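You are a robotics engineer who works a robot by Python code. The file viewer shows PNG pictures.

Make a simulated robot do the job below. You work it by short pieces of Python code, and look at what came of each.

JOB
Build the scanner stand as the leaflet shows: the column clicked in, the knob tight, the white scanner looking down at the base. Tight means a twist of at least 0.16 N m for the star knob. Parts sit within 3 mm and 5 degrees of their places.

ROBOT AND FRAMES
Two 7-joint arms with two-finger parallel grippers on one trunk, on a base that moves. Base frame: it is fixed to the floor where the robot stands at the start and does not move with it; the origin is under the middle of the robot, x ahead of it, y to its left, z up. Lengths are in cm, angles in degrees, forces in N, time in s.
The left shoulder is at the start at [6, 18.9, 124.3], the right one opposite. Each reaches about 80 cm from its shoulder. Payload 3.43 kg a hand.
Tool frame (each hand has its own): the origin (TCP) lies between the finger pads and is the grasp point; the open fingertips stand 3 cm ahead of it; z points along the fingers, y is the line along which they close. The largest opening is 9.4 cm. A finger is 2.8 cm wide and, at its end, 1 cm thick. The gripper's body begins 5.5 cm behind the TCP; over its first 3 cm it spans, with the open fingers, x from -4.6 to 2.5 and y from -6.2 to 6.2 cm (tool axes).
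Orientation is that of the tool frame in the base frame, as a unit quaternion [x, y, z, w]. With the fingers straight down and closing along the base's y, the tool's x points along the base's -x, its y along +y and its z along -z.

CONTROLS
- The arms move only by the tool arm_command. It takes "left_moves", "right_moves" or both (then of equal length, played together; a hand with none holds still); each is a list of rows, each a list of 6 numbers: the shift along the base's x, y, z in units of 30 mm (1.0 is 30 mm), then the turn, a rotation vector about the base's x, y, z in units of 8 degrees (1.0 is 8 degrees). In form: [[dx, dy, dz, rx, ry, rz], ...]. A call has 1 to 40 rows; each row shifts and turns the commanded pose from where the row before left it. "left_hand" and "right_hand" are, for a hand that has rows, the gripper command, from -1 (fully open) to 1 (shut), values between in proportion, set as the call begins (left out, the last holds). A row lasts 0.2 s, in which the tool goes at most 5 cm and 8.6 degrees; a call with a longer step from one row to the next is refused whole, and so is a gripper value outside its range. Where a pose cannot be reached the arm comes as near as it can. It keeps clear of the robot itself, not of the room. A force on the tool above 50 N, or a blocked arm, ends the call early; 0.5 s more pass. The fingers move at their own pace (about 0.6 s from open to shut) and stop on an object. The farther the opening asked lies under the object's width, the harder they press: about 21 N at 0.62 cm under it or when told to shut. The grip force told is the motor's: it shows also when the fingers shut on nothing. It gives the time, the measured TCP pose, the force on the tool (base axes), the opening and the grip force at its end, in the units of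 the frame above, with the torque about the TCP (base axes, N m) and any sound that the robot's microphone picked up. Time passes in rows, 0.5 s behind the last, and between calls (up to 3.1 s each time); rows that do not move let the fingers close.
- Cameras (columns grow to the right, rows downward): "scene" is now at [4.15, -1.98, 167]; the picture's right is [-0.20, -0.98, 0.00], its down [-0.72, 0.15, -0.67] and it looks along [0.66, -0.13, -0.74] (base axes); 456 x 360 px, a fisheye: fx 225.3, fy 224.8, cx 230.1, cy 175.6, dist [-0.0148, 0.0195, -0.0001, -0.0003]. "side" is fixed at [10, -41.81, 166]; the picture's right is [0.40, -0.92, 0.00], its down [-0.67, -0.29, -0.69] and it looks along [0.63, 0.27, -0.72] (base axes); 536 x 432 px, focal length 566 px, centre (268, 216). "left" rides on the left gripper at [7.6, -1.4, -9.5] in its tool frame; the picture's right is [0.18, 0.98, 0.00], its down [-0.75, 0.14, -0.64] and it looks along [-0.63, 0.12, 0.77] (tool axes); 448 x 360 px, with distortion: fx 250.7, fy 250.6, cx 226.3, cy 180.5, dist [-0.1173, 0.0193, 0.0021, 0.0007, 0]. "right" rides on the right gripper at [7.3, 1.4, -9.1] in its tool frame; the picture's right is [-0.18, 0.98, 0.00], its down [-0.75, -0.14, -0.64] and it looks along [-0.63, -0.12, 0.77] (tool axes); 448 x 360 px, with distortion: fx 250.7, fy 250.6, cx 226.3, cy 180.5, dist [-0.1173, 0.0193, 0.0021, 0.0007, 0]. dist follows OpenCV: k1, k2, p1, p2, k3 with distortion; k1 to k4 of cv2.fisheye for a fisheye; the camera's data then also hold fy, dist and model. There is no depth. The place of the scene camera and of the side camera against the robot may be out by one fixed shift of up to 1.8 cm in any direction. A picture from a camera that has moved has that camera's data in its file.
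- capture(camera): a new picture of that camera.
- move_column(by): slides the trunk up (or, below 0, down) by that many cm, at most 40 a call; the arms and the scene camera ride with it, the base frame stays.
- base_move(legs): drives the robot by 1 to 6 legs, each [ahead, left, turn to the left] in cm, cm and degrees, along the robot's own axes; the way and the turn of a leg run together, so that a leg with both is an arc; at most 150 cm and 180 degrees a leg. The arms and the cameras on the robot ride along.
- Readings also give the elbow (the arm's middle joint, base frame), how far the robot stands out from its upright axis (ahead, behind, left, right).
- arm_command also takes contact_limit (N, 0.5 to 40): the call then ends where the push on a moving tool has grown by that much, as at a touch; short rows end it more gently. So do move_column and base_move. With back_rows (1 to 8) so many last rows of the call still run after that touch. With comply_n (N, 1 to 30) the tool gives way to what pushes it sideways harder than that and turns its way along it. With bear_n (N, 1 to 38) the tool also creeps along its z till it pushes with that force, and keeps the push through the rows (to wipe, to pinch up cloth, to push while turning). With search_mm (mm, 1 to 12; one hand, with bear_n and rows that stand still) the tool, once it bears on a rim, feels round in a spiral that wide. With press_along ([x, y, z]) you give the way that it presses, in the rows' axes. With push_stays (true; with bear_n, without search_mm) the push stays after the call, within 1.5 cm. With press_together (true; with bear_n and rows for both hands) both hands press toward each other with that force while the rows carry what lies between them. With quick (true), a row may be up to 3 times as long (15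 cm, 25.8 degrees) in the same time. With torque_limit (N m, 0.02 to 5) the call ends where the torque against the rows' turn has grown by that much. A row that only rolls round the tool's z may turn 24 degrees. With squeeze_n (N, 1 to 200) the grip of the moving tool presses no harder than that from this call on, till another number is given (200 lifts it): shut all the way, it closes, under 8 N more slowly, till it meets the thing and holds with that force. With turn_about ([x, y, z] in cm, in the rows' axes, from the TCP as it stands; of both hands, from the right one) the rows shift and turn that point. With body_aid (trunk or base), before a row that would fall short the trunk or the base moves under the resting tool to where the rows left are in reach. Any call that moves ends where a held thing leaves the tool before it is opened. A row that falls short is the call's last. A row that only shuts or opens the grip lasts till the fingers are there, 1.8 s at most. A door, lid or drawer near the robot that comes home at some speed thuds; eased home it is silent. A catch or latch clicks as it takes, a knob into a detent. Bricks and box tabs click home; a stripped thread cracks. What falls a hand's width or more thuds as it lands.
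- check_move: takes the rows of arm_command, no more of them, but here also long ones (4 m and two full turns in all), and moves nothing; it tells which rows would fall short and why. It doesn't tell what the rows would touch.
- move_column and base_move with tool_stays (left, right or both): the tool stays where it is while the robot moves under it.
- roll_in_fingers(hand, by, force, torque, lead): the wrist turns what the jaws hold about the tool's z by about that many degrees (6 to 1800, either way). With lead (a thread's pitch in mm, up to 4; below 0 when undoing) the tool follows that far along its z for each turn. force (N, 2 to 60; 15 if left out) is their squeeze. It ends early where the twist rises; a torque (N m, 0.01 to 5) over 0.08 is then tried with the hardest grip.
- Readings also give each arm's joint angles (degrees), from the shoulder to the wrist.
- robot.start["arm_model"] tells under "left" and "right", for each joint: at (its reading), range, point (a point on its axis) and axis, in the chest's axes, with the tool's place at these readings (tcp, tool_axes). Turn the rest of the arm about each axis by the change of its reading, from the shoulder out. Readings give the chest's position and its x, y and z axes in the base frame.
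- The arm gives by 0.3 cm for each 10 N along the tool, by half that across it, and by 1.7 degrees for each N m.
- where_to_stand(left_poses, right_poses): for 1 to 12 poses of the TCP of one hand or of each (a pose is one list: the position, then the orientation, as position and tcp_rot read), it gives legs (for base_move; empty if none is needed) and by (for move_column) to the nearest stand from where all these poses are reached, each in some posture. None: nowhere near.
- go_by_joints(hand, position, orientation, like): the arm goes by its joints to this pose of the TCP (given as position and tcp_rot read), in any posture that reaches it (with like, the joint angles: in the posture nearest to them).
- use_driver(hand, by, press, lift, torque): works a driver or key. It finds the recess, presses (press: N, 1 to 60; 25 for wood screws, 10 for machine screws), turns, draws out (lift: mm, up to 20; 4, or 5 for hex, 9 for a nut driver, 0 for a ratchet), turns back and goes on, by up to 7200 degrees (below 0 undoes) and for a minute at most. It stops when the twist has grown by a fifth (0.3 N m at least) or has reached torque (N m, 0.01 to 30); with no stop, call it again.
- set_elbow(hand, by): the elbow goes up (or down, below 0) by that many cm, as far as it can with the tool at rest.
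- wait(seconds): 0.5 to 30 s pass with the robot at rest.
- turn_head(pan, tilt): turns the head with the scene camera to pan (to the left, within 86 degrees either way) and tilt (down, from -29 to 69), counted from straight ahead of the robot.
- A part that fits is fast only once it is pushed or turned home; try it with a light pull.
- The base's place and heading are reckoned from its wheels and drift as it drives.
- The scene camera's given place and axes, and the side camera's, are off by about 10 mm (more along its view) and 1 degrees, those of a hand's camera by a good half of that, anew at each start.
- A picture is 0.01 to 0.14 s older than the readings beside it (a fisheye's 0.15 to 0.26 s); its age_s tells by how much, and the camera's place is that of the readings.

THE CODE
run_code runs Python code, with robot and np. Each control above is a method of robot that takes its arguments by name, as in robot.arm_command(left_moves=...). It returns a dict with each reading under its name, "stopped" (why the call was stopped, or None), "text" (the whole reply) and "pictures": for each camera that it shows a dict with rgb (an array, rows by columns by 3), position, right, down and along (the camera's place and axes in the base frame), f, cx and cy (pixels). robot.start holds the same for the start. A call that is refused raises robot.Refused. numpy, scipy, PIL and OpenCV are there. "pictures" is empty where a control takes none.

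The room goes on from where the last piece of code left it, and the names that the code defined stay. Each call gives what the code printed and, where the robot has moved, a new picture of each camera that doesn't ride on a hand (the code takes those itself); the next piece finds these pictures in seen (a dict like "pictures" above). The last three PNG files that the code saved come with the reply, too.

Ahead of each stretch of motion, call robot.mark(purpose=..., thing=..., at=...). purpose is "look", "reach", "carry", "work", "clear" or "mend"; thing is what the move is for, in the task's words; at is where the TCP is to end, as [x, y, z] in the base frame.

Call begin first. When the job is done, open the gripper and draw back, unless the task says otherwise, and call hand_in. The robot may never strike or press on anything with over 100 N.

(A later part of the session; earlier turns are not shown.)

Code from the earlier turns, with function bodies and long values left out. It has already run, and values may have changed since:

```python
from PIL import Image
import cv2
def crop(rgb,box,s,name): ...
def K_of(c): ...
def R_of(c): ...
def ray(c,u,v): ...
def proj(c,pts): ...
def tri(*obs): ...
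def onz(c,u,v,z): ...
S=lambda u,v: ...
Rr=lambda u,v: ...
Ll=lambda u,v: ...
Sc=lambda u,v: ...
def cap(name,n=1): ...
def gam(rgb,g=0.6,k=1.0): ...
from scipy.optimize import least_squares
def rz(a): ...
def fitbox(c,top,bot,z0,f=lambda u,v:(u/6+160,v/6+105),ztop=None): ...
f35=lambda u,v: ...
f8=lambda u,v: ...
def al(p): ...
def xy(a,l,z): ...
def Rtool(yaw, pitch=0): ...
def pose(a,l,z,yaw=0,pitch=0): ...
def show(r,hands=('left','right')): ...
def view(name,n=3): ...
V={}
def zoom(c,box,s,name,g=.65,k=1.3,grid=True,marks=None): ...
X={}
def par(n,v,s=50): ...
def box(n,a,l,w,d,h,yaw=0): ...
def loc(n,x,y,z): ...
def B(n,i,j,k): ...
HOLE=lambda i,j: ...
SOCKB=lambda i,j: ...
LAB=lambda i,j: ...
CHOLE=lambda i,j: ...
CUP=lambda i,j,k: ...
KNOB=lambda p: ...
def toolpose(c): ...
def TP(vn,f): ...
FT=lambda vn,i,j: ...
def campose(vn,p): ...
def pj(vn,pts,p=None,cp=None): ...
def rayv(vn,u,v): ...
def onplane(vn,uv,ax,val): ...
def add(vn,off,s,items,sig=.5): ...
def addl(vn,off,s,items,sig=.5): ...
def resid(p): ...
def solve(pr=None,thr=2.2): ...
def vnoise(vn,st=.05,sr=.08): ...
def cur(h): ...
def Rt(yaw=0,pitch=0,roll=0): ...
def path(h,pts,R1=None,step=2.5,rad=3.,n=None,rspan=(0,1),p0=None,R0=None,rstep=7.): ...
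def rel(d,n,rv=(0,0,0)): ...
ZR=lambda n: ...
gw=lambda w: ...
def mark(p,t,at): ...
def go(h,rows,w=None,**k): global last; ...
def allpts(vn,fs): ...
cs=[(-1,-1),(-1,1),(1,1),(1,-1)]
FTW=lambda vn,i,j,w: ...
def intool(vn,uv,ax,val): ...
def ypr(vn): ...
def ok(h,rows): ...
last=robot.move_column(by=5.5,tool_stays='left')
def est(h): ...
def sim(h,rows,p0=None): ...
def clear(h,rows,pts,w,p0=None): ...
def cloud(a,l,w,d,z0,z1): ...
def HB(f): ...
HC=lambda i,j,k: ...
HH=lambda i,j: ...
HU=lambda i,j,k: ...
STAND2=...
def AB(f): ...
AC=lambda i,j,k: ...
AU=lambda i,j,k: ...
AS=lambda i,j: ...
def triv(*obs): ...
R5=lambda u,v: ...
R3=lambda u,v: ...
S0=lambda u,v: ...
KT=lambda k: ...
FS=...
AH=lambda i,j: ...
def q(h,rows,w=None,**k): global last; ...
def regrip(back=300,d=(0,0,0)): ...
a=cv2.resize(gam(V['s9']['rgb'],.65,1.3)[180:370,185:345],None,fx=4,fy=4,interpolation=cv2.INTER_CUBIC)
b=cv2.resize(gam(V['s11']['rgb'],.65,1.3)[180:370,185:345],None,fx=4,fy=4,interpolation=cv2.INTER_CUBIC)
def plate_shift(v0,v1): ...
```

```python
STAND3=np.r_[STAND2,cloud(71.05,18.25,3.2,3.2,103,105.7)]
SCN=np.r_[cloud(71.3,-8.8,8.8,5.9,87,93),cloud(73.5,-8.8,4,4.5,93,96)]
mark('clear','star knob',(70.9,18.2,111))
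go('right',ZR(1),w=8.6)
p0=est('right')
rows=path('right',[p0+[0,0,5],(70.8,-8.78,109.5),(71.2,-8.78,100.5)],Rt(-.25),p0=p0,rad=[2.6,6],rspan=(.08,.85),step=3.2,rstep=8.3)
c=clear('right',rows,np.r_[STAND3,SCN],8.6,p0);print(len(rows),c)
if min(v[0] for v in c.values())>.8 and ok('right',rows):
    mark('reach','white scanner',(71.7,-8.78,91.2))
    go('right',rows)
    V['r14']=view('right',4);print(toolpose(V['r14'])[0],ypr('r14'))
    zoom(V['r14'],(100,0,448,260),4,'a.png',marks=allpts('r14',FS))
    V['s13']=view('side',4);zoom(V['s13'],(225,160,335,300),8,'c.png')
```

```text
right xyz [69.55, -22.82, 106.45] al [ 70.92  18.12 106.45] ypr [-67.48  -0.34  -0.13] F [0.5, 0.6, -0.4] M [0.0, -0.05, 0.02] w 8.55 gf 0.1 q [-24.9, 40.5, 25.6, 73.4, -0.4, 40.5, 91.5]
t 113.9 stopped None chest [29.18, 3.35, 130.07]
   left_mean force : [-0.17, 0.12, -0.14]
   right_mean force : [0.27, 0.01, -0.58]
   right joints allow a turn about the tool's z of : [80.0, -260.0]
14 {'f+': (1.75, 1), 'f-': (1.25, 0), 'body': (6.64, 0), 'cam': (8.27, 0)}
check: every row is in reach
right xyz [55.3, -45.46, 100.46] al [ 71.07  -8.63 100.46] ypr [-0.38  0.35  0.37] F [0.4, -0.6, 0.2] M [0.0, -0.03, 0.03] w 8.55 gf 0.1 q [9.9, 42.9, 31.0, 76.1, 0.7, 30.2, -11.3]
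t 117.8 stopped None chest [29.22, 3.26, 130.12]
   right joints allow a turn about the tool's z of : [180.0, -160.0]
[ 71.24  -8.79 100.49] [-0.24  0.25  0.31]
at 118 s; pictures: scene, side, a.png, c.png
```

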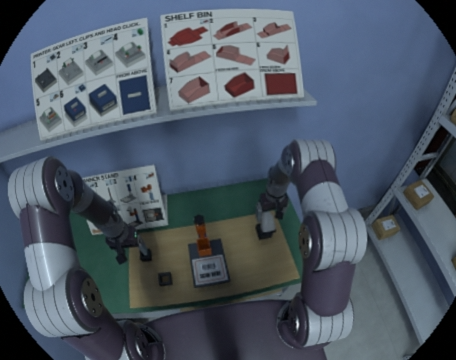

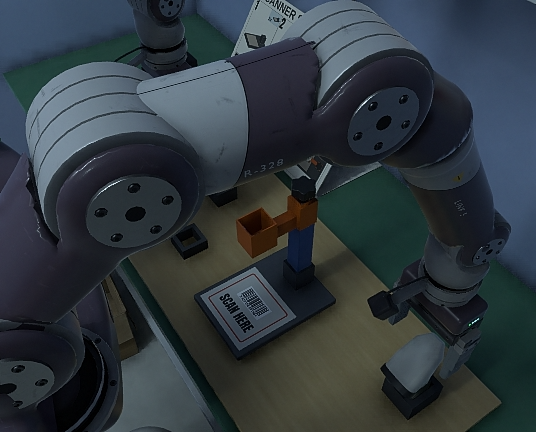

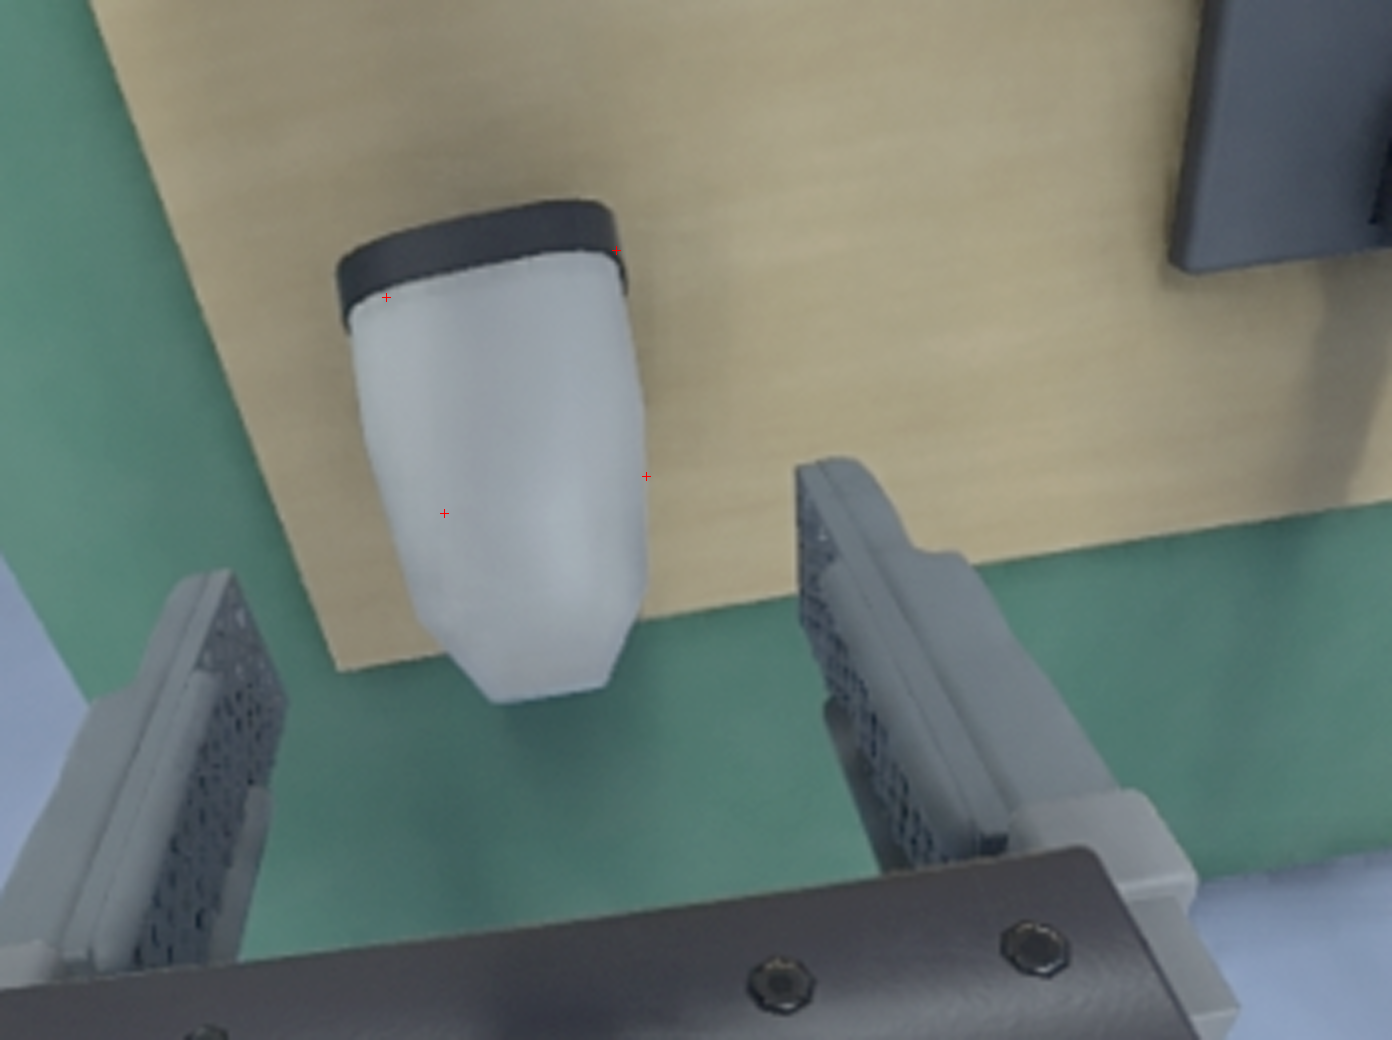

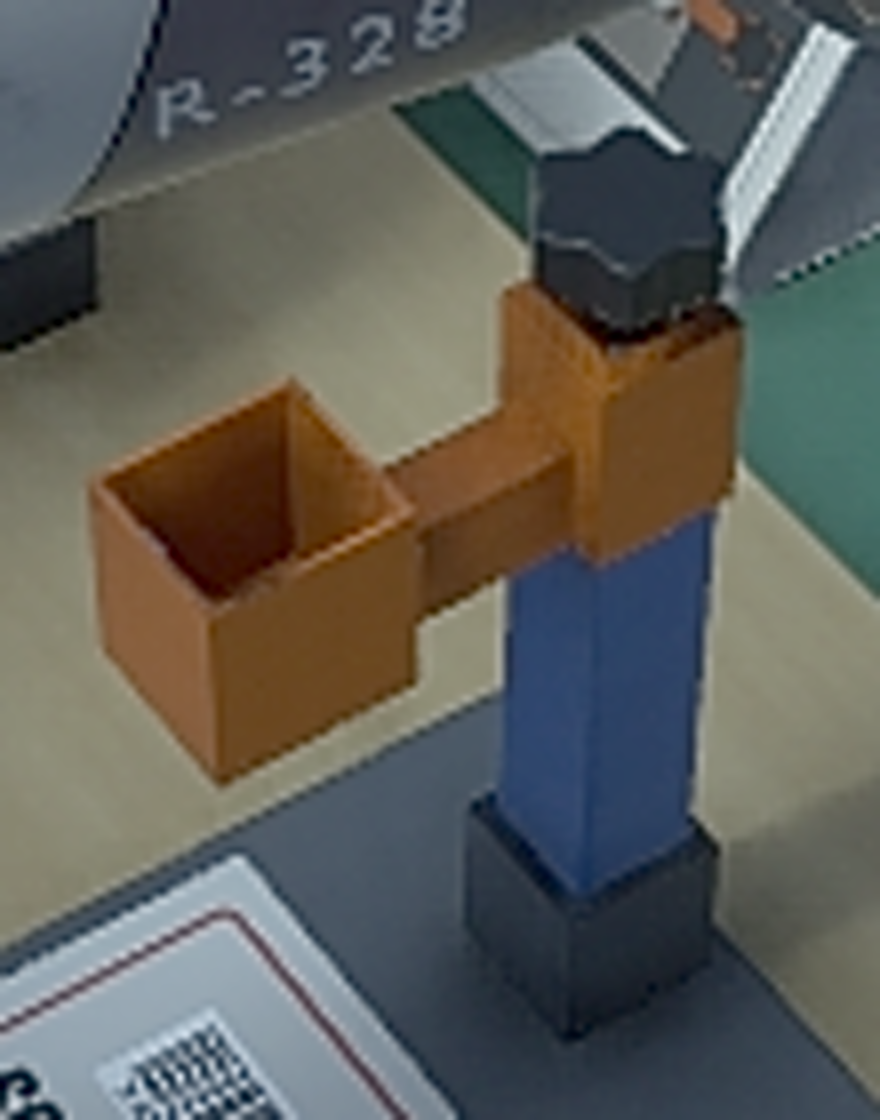

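```python
from scipy.spatial import ConvexHull
R14=lambda u,v:('r14',u/4+100,v/4)
print('knob top',onplane('s13',(225+630/8,160+200/8),0,X['ac_a']),onplane('s13',(225+630/8,160+200/8),1,X['ac_l']))
zc=AU(0,0,1)(X)[2]
cp=np.array([onplane('s13',(225+u/8,160+v/8),2,zc) for u,v in((87,482),(292,377),(419,508),(212,612))]);print('cup',cp.mean(0),AU(0,0,1)(X))
cp=np.array([onplane('s5',(210+u/7,170+v/7),2,zc) for u,v in((182,353),(361,260),(472,376),(291,467))]);print('cup before',cp.mean(0))
th=np.linspace(0,2*np.pi,48,endpoint=False)
def ring(x,s,w,h,off=0):
    a0,l0,z0,ph,n=x[:5];ph=np.radians(ph);ax=np.array([-np.cos(ph),0,-np.sin(ph)]);up=np.array([-np.sin(ph),0,np.cos(ph)])
    cx=np.sign(np.cos(th))*np.abs(np.cos(th))**(2/n);sx=np.sign(np.sin(th))*np.abs(np.sin(th))**(2/n)
    return np.array([a0,l0,z0])+s*ax+np.outer(cx*w,[0,1,0])+np.outer(sx*h+off,up)
def rings(x): return [ring(x,0,*x[5:7]),ring(x,*x[7:10]),ring(x,*x[10:13]),ring(x,*x[13:16])],[ring(x,x[13],x[14]+x[17],x[15]+x[17]),ring(x,x[13]+x[16],x[14]+x[17],x[15]+x[17])]
def hd(vn,pts,uv):
    h=ConvexHull(pj(vn,pts));return (np.array(uv)@h.equations[:,:2].T+h.equations[:,2]).max(1)
def grp(f,l): o=[f(*p) for p in l];return o[0][0],[p[1:] for p in o]
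Wt=[grp(S0,[(528,425),(620,328),(700,260),(775,203),(840,187),(890,179),(920,187),(1000,265),(997,330),(985,395),(940,465)]),
 grp(R5,[(65,215),(0,360),(250,1084),(415,947),(495,775),(100,1060),(0,1037),(620,440),(560,620)]),
 grp(R14,[(349,330),(365,440),(418,615),(490,700),(550,694),(607,684),(646,590),(645,410),(626,295)]),
 grp(R3,[(250,1022),(415,995),(482,865),(485,650)])]
Bz=[grp(S0,[(522,422),(481,466),(530,535),(665,700)]),grp(R5,[(55,210),(95,110),(115,102),(250,130),(440,185),(540,220),(620,285),(668,355),(640,435)]),
 grp(R14,[(336,270),(345,255),(400,230),(480,211),(570,197),(605,205),(616,222),(627,285),(343,320)]),grp(R3,[(300,360),(430,350)])]
Ed=[grp(S0,[(528,440),(620,548),(700,638),(740,662)]),grp(R5,[(90,202),(300,245),(500,315),(580,370)]),grp(R14,[(360,298),(480,265),(590,251)])]
x0=np.array([75.4,-8.8,95,45,4,1.3,1.,1.5,2.2,1.7,5,2.6,1.9,8,2.8,1.9,1.2,.1])
sg=np.array([2,1,2,10,1.5]+[.7]*12+[.1])
def rs(x):
    w,b=rings(x);r=[hd(vn,np.vstack(w),uv) for vn,uv in Wt]+[hd(vn,np.vstack(b),uv) for vn,uv in Bz]+[hd(vn,np.vstack(w),uv) for vn,uv in Ed]
    return np.r_[np.concatenate(r)/.7,(x-x0)/sg]
s=least_squares(rs,x0,loss='soft_l1');HX=s.x;print(HX,np.abs(s.fun).max())
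w,b=rings(HX)
for r_ in w+b: print('centre',r_.mean(0),'half w',np.ptp(r_[:,1])/2,'zmax',r_[:,2].max().round(2),'a range',r_[:,0].min().round(2),r_[:,0].max().round(2))
R6=lambda u,v:(u/7,v/7+60)
zt=X['Z']+X['kh_h']
print('holder hole',onplane('r6',R6(290,568),2,zt),onplane('r6',R6(342,980),2,zt))
for l in(-7.1,-7.25,-7.4): print('foot top',onplane('r6',R6(160,678),1,l),onplane('r6',R6(228,1015),1,l))
# cup inside, from the left view while held
for uv in((522,50),(925,138)): print('cup in top',onplane('l16',(uv[0]/3,uv[1]/3),2,X['hb_z']+X['cup_h']))
for uv in((592,8),(838,60)): print('cup floor',onplane('l16',(uv[0]/3,uv[1]/3),2,X['hb_z']+.4))
```

```text
knob top [ 71.04  18.31 105.58] [ 71.    18.27 105.64]
cup [ 62.5   18.32 102.64] [ 62.48  18.27 102.64]
cup before [ 62.49  18.29 102.64]
[74.55 -8.82 95.92 44.65  3.85  1.11  1.18  1.62  2.12  2.31  5.06  2.7
  1.91  7.79  2.7   1.86  1.    0.12] 2.115699320131991
centre [74.55 -8.82 95.92] half w 1.1061396866557742 zmax 96.76 a range 73.72 75.38
centre [73.4  -8.82 94.78] half w 2.124493425097544 zmax 96.42 a range 71.78 75.02
centre [70.95 -8.82 92.37] half w 2.702884773199374 zmax 93.73 a range 69.61 72.3
centre [69.01 -8.82 90.45] half w 2.6986523972261054 zmax 91.77 a range 67.7 70.32
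centre [69.01 -8.82 90.45] half w 2.821196003030984 zmax 91.86 a range 67.62 70.41
centre [68.3  -8.82 89.75] half w 2.821196003030984 zmax 91.16 a range 66.91 69.7
holder hole [70.77 -6.8  84.76] [75.17 -6.86 84.76]
foot top [71.03 -7.1  85.91] [74.45 -7.1  85.95]
foot top [71.23 -7.25 85.72] [74.71 -7.25 85.75]
foot top [71.42 -7.4  85.52] [74.98 -7.4  85.56]
cup in top [ 64.67  16.36 109.55]
cup in top [ 64.7   20.08 109.55]
cup floor [ 64.54  16.53 105.06]
cup floor [ 64.54  20.   105.06]
at 118 s; pictures: none, as the robot has not moved
```

```python
print(triv(R5(250,1084),R3(415,995),S0(890,180),R14(607,684)),triv(R3(250,1022),S0(995,272),R14(490,700)))
p0=est('right');gs=np.array([71.1,-8.78,91.75])
rows=path('right',[gs],Rt(-.25),p0=p0,step=2.2)
if ok('right',rows):
    go('right',rows)
    V['r15']=view('right',4);print(toolpose(V['r15'])[0],ypr('r15'))
    V['s14']=view('side',3)
    if last['stopped'] is None and abs(last['right_ft_force'][2])<3:
        go('right',ZR(1),w=0)
        V['r16']=view('right',4);print(toolpose(V['r16'])[0],ypr('r16'))
        V['s15']=view('side',3)
def pair(v0,v1,box,s,name):
    f=lambda v:cv2.resize(gam(V[v]['rgb'],.65,1.3)[box[1]:box[3],box[0]:box[2]],None,fx=s,fy=s,interpolation=cv2.INTER_CUBIC)
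    Image.fromarray(np.hstack([f(v0),f(v1)])).save(name)
pair('r15','r16',(130,30,350,260),3.2,'a.png');pair('s14','s15',(370,310,470,430),7,'b.png')
```

```text
(array([74.68, -7.6 , 95.72]), [0.1, 0.03, 0.11, 0.14]) (array([74.55, -9.97, 95.91]), [0.01, 0.07, 0.06])
check: every row is in reach
right xyz [55.4, -45.57, 91.72] al [71.21 -8.67 91.72] ypr [-0.27 -0.06 -0.22] F [-0.2, -0.1, -0.2] M [0.02, -0.02, -0.01] w 8.55 gf 0.0 q [9.7, 56.9, 31.8, 67.2, -0.4, 24.0, -10.2]
t 119.4 stopped None chest [29.24, 3.26, 130.13]
   right joints allow a turn about the tool's z of : [180.0, -160.0]
[71.19 -8.71 91.65] [-0.12  0.02 -0.25]
right xyz [55.39, -45.53, 91.72] al [71.18 -8.64 91.72] ypr [-0.38 -0.32 -0.26] F [-0.9, 0.2, -0.9] M [-0.04, -0.02, -0.01] w 5.49 gf 21.1 q [9.7, 56.6, 32.0, 67.5, -0.4, 23.3, -10.1]
t 120.4 stopped None chest [29.23, 3.26, 130.12]
   left_mean force : [-0.09, -0.04, -0.05]
   right_mean force : [-0.29, 0.04, -0.09]
   right joints allow a turn about the tool's z of : [180.0, -160.0]
[71.17 -8.74 91.68] [-0.24 -0.41 -0.28]
at 120 s; pictures: scene, side, a.png, b.png
```

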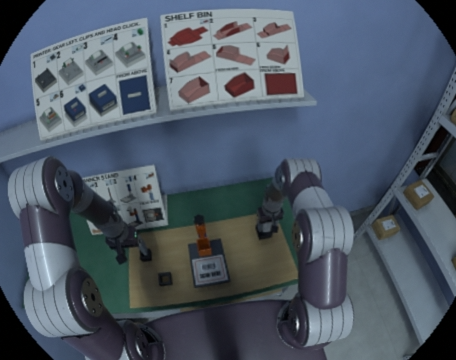

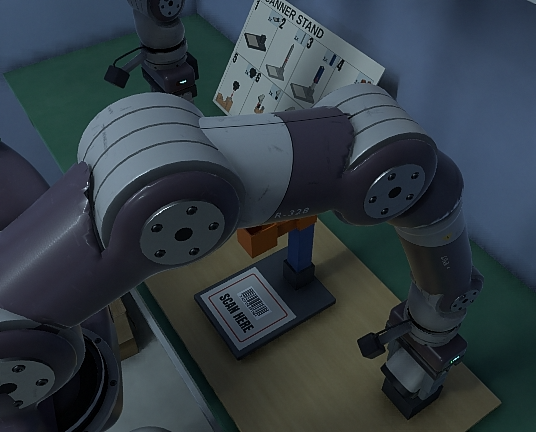

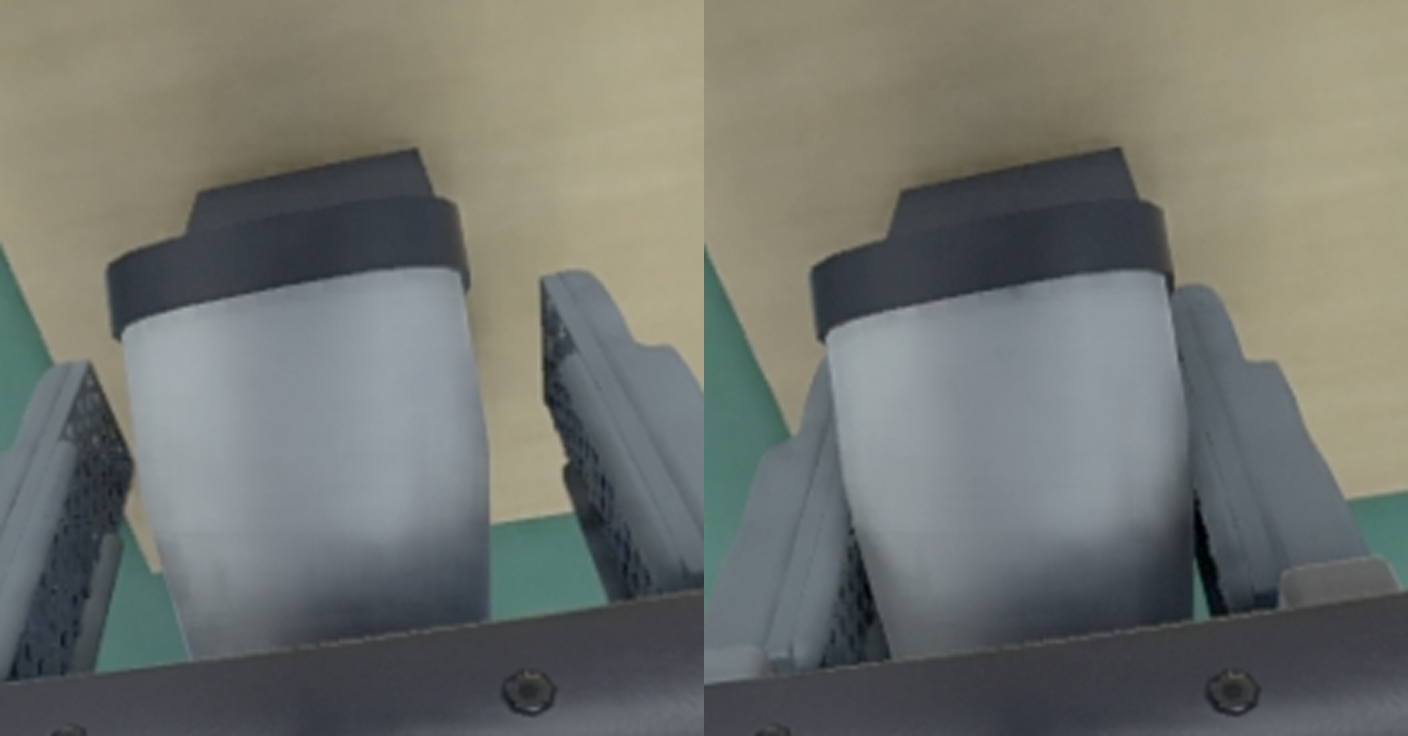

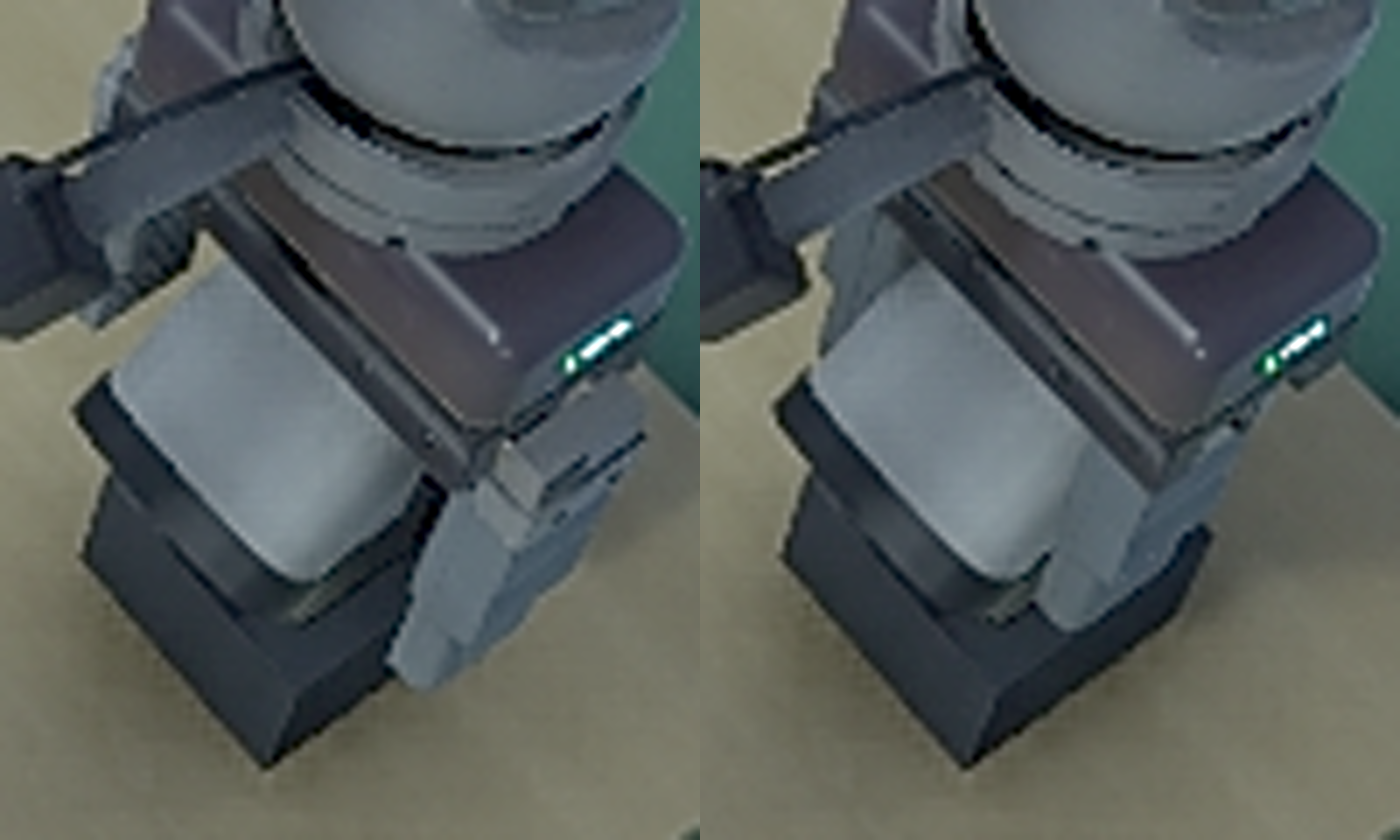

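```python
p0=np.array([71.18,-8.7,91.7]);tgt=np.array([60.73,18.33,114.6])
rows=path('right',[p0+[0,0,9.5],(62,8,116),tgt],Rt(-.25),p0=p0,rad=[4.5,5.5],step=3)
SC=np.array([(x,y,z) for x in(-3.7,-1.8,.1) for y in(-1.7,0,1.7) for z in np.linspace(3,10.85,9)])
print(len(rows),min(np.linalg.norm((p+SC@R.T)[:,None]-STAND3[None],axis=2).min() for p,R in sim('right',rows,p0)))
if ok('right',rows):
    mark('carry','white scanner',(tgt[0],tgt[1],109.1))
    go('right',rows)
    V['r17']=view('right',4);print(toolpose(V['r17'])[0],ypr('r17'))
    V['s16']=view('side',4);V['l19']=view('left',3)
    pair('r16','r17',(130,30,350,260),3.2,'a.png')
    zoom(V['s16'],(205,130,325,265),9,'b.png',g=.55,k=1.6)
    zoom(V['l19'],(0,0,300,270),4,'c.png')
```

```text
16 1.1543861791939225
check: every row is in reach
right xyz [61.03, -17.2, 114.82] al [ 60.71  18.29 114.82] ypr [ 0.09 -0.19  0.17] F [-0.1, -0.4, -1.3] M [0.01, -0.01, -0.03] w 5.49 gf 21.0 q [-31.3, 14.6, 30.0, 96.8, 0.0, 38.3, 30.1]
t 124.7 stopped None chest [29.2, 3.39, 130.07]
   right joints allow a turn about the tool's z of : [140.0, -200.0]
[ 60.74  18.39 114.78] [ 0.2  -0.21  0.06]
at 125 s; pictures: scene, side, a.png, b.png, c.png
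```

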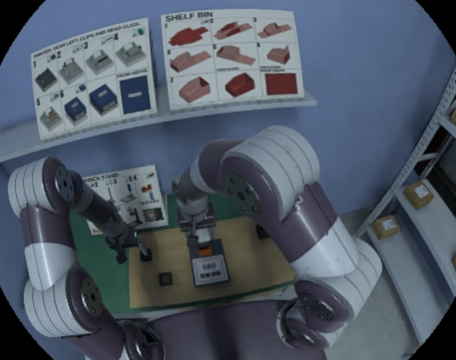

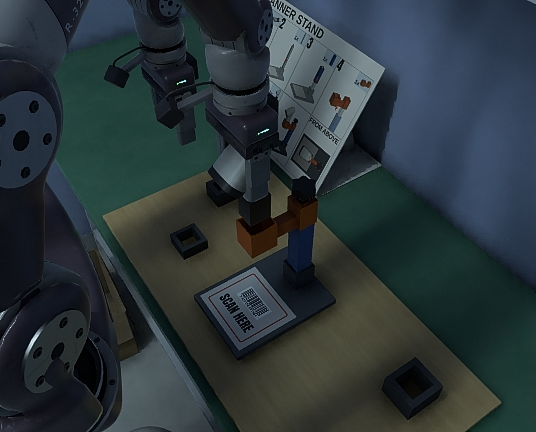

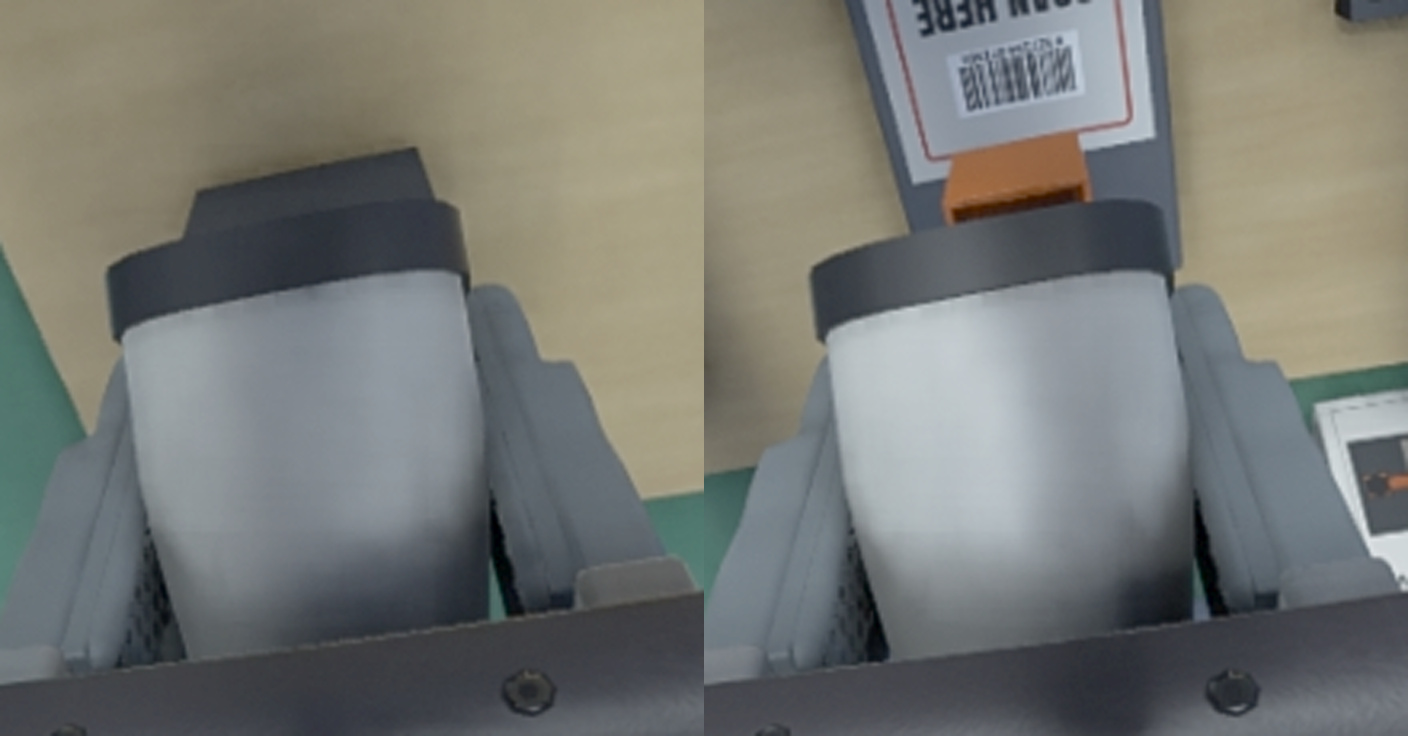

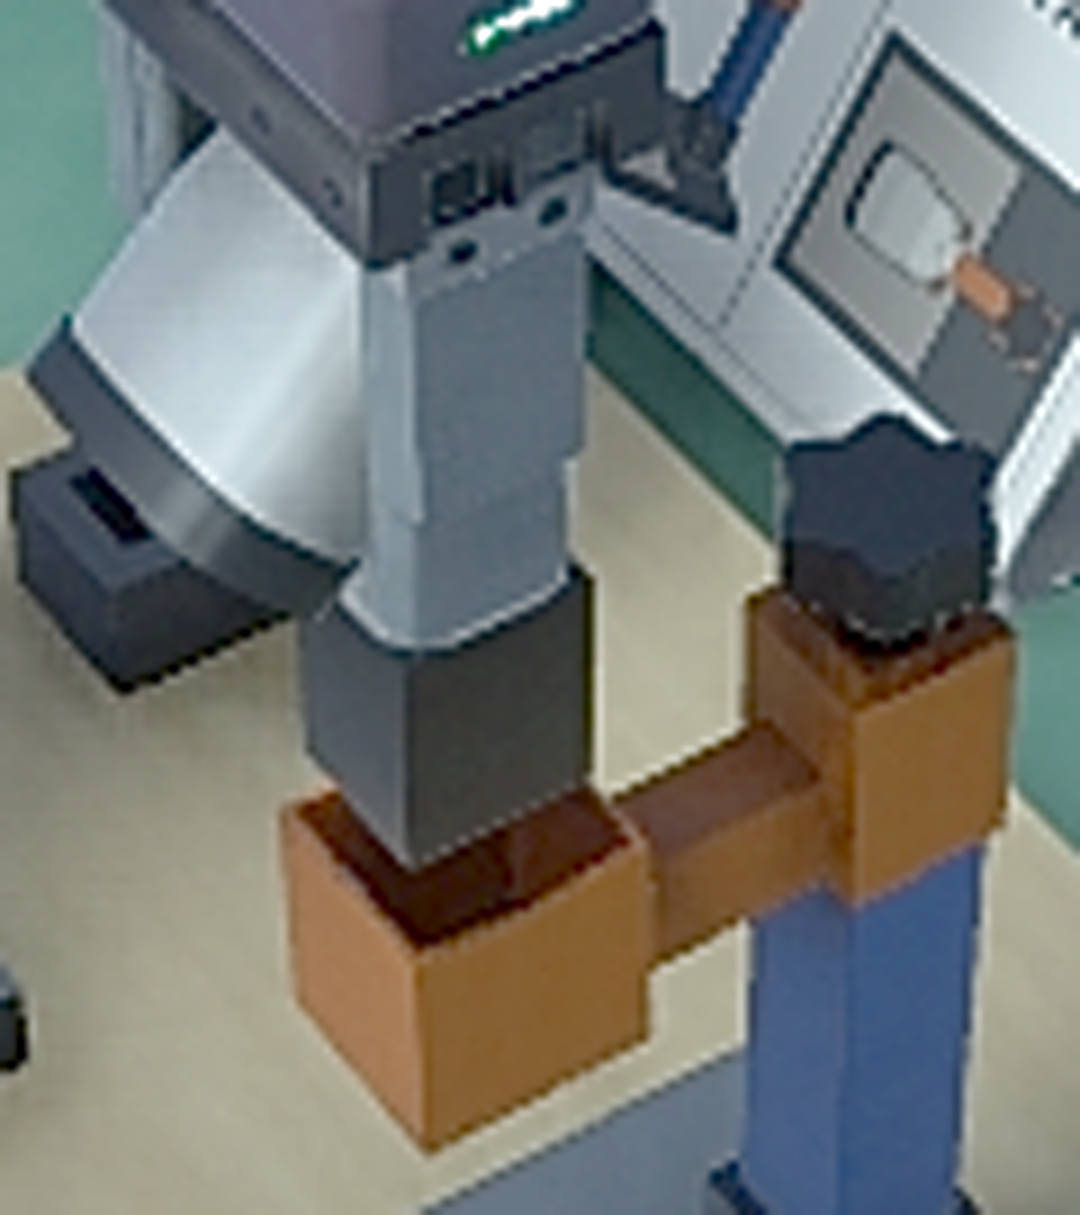

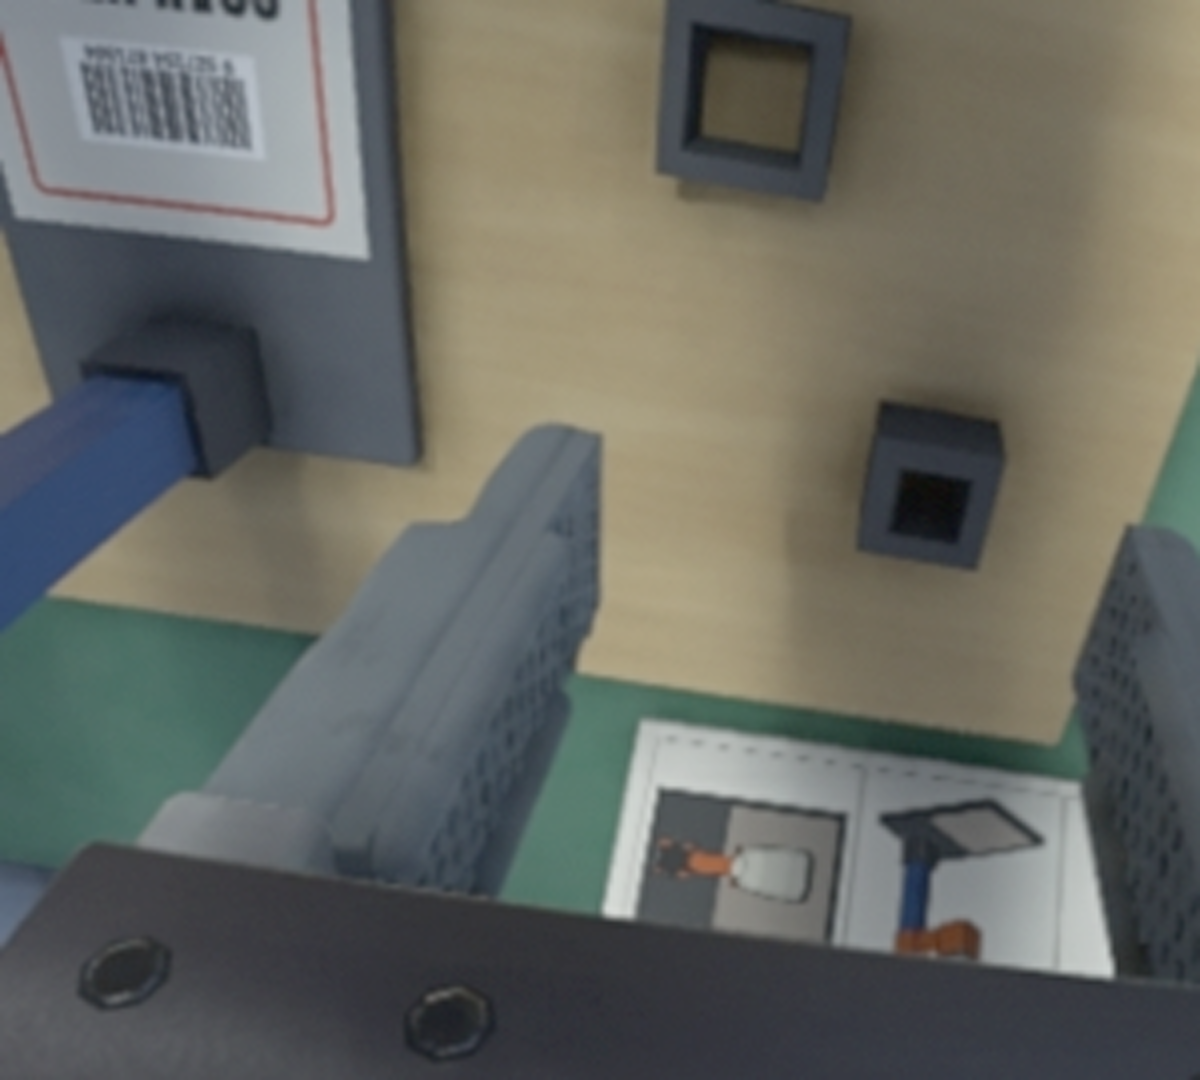

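```python
zf=114.8-10.84
fp=np.array([onplane('s16',(205+u/9,130+v/9),2,zf) for u,v in((306,752),(410,870),(594,776))]);fc=(fp[0]+fp[2])/2;print(fp,fc)
cp=np.array([onplane('s16',(205+u/9,130+v/9),2,zc) for u,v in((278,812),(420,960),(650,842))]);cc=(cp[0]+cp[2])/2;print(cp,cc)
fr=np.array([onplane('r17',(130+(u-704)/3.2,30+v/3.2),2,zc) for u,v in((943,205),(1091,179))]);print(fr,fr.mean(0)+[X['cup_d']/2,0,0])
d=(cc-fc)[:2];print(d)
if np.abs(d).max()<.3:
    d=d*.6
    go('right',rel((d[0],d[1],-1),2,(0,0,-.3))+rel((0,0,-3.6),8)+rel((0,0,-1.9),9),contact_limit=5)
    V['r18']=view('right',4);print(toolpose(V['r18'])[0],ypr('r18'))
    V['s17']=view('side',4)
    pair('r17','r18',(130,30,350,260),3.2,'a.png')
    zoom(V['s17'],(205,130,325,265),9,'b.png',g=.55,k=1.6)
```

```text
[[ 60.6   20.11 103.96]
 [ 60.6   16.97 103.96]
 [ 64.2   17.02 103.96]] [ 62.4   18.56 103.96]
[[ 60.11  20.29 102.64]
 [ 60.29  16.25 102.64]
 [ 64.82  16.29 102.64]] [ 62.47  18.29 102.64]
[[ 60.3   16.24 102.64]
 [ 60.38  20.53 102.64]] [ 62.63  18.39 102.64]
[ 0.07 -0.27]
right xyz [60.94, -17.43, 108.9] al [ 60.76  18.04 108.9 ] ypr [-0.27 -0.08  0.14] F [0.1, 0.8, -0.2] M [0.0, -0.06, 0.03] w 5.49 gf 21.0 q [-30.9, 20.9, 33.9, 95.0, 0.1, 29.9, 30.0]
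t 128.8 stopped stopped in row 18 (right hand): the force on the tool changed by as much as was asked; the commanded pose now lies on the row's line, as far along as the tool got chest [29.22, 3.4, 130.07]
   right joints allow a turn about the tool's z of : [140.0, -200.0]
   stopped in row 18 (right hand) : the force on the tool changed by as much as was asked; the commanded pose now lies on the row's line, as far along as the tool got
[ 60.83  18.08 108.97] [-0.29 -0.12  0.1 ]
at 129 s; pictures: scene, side, a.png, b.png
```

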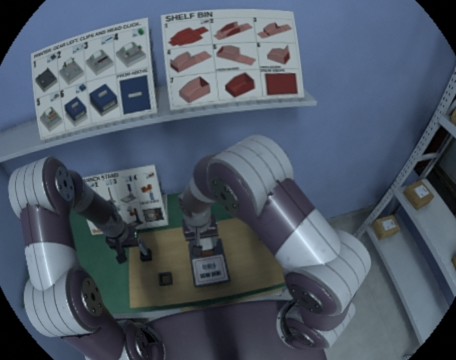

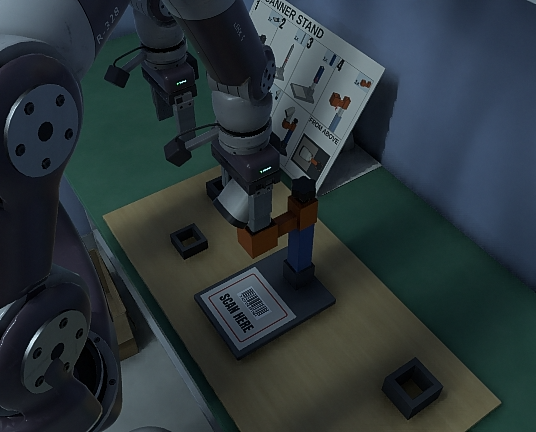

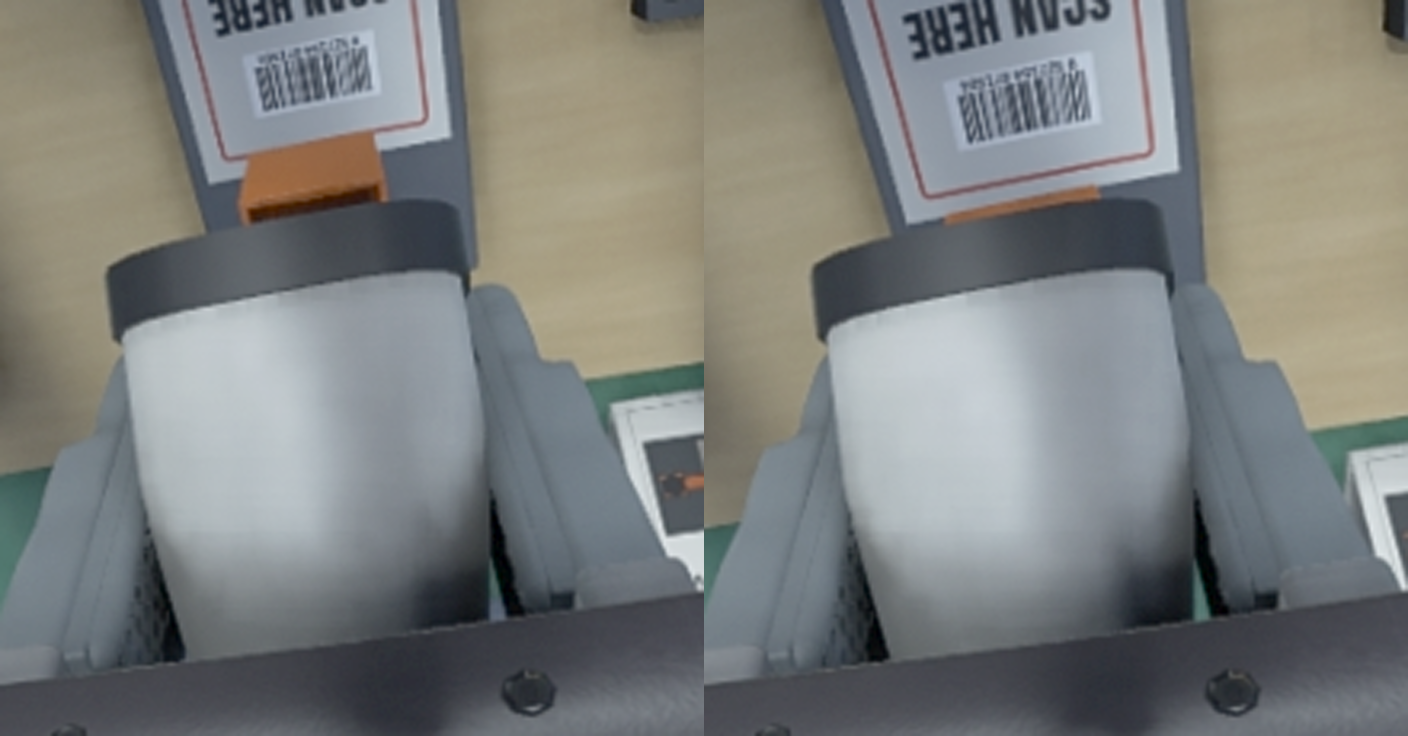

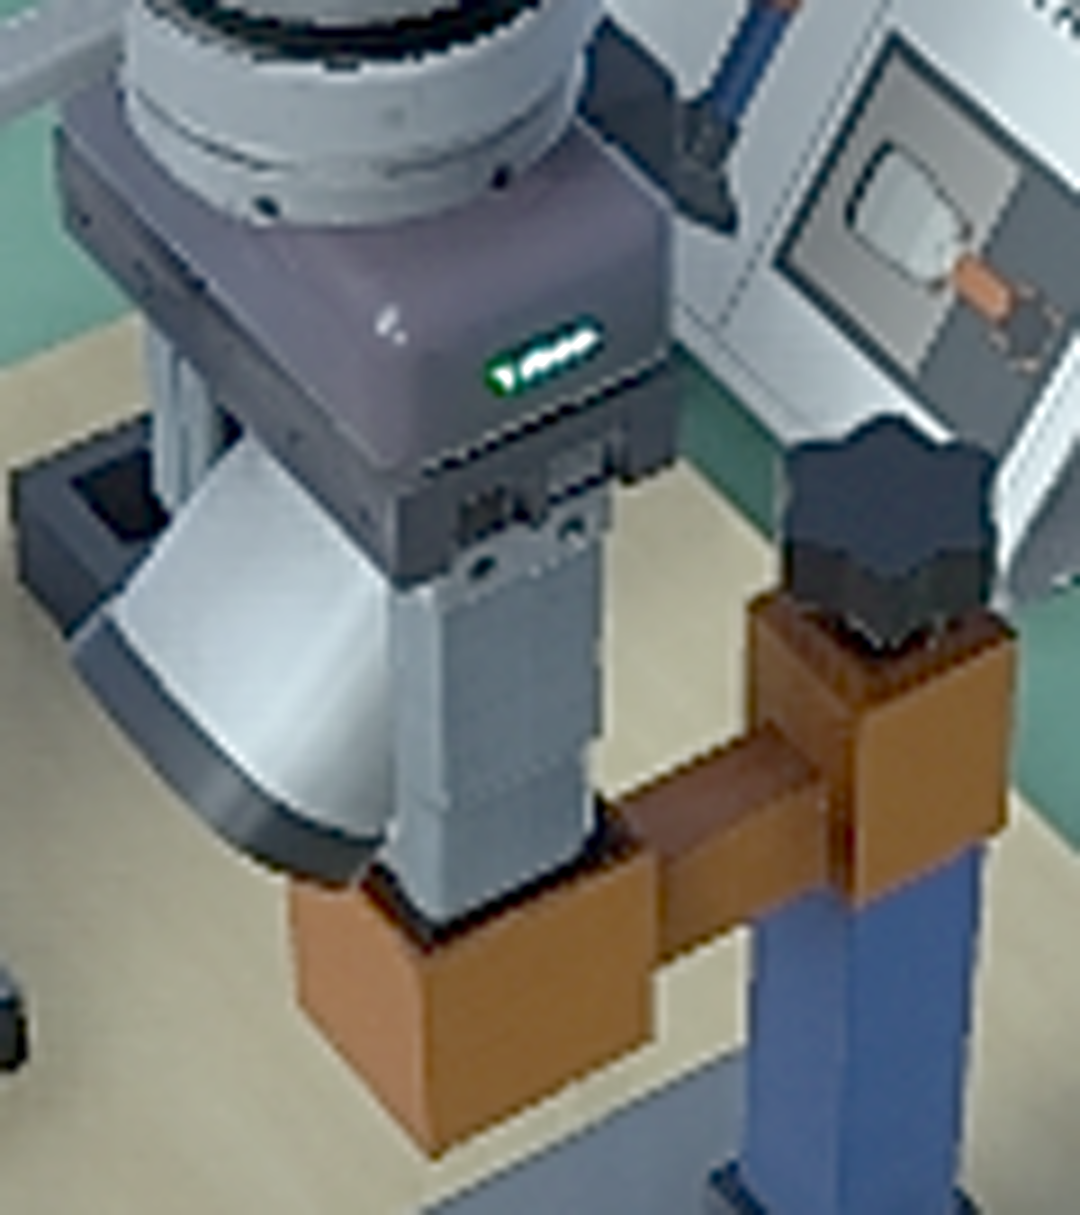

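```python
p0=est('right')
w_,b_=rings(HX);rg=w_+b_
HEAD=np.vstack([(1-t)*rg[i]+t*rg[i+1] for i in range(5) for t in np.linspace(0,1,6)])+(p0-np.array([71.18,-8.78,91.7]))
rows=path('right',[p0+[-5,0,7.5],(49,3,116.5)],p0=p0,rad=2.5,step=3)
c=clear('right',rows,np.r_[STAND3,HEAD],9.4,p0);print(len(rows),c)
if min(v[0] for v in c.values())>.5 and ok('right',rows):
    mark('clear','white scanner',(49,3,116.5))
    go('right',ZR(1),w=9.4)
    go('right',rows)
    V['s18']=view('side',6);V['r19']=view('right',4)
    zoom(V['s18'],(180,130,350,370),5,'b.png',g=.6,k=1.5)
    zoom(V['r19'],(110,0,448,250),4,'a.png')
    print(plate_shift('s5','s18'))
```

```text
10 {'f+': (1.63, 1), 'f-': (1.53, 1), 'body': (0.77, 0), 'cam': (5.66, 0)}
check: every row is in reach
right xyz [60.92, -17.42, 108.92] al [ 60.74  18.04 108.92] ypr [-0.13 -0.08  0.14] F [0.1, 1.0, -0.6] M [0.0, 0.01, 0.02] w 9.38 gf 0.0 q [-30.9, 20.9, 33.9, 95.0, 0.0, 30.0, 30.1]
t 129.4 stopped None chest [29.2, 3.39, 130.07]
   left_mean force : [0.2, 0.01, 0.44]
   right_mean force : [0.18, 0.12, -0.32]
   right joints allow a turn about the tool's z of : [140.0, -200.0]
right xyz [43.02, -23.72, 116.65] al [ 49.03   3.11 116.65] ypr [-0.27 -0.23  0.43] F [0.3, 0.3, 0.3] M [0.0, 0.0, 0.0] w 9.38 gf 0.1 q [-10.9, -13.1, 33.4, 131.8, 0.6, 27.6, 9.6]
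t 132.0 stopped None chest [28.95, 3.39, 130.42]
   right joints allow a turn about the tool's z of : [160.0, -180.0]
[-2.05  4.61 20.78]
at 132 s; pictures: scene, side, b.png, a.png
```

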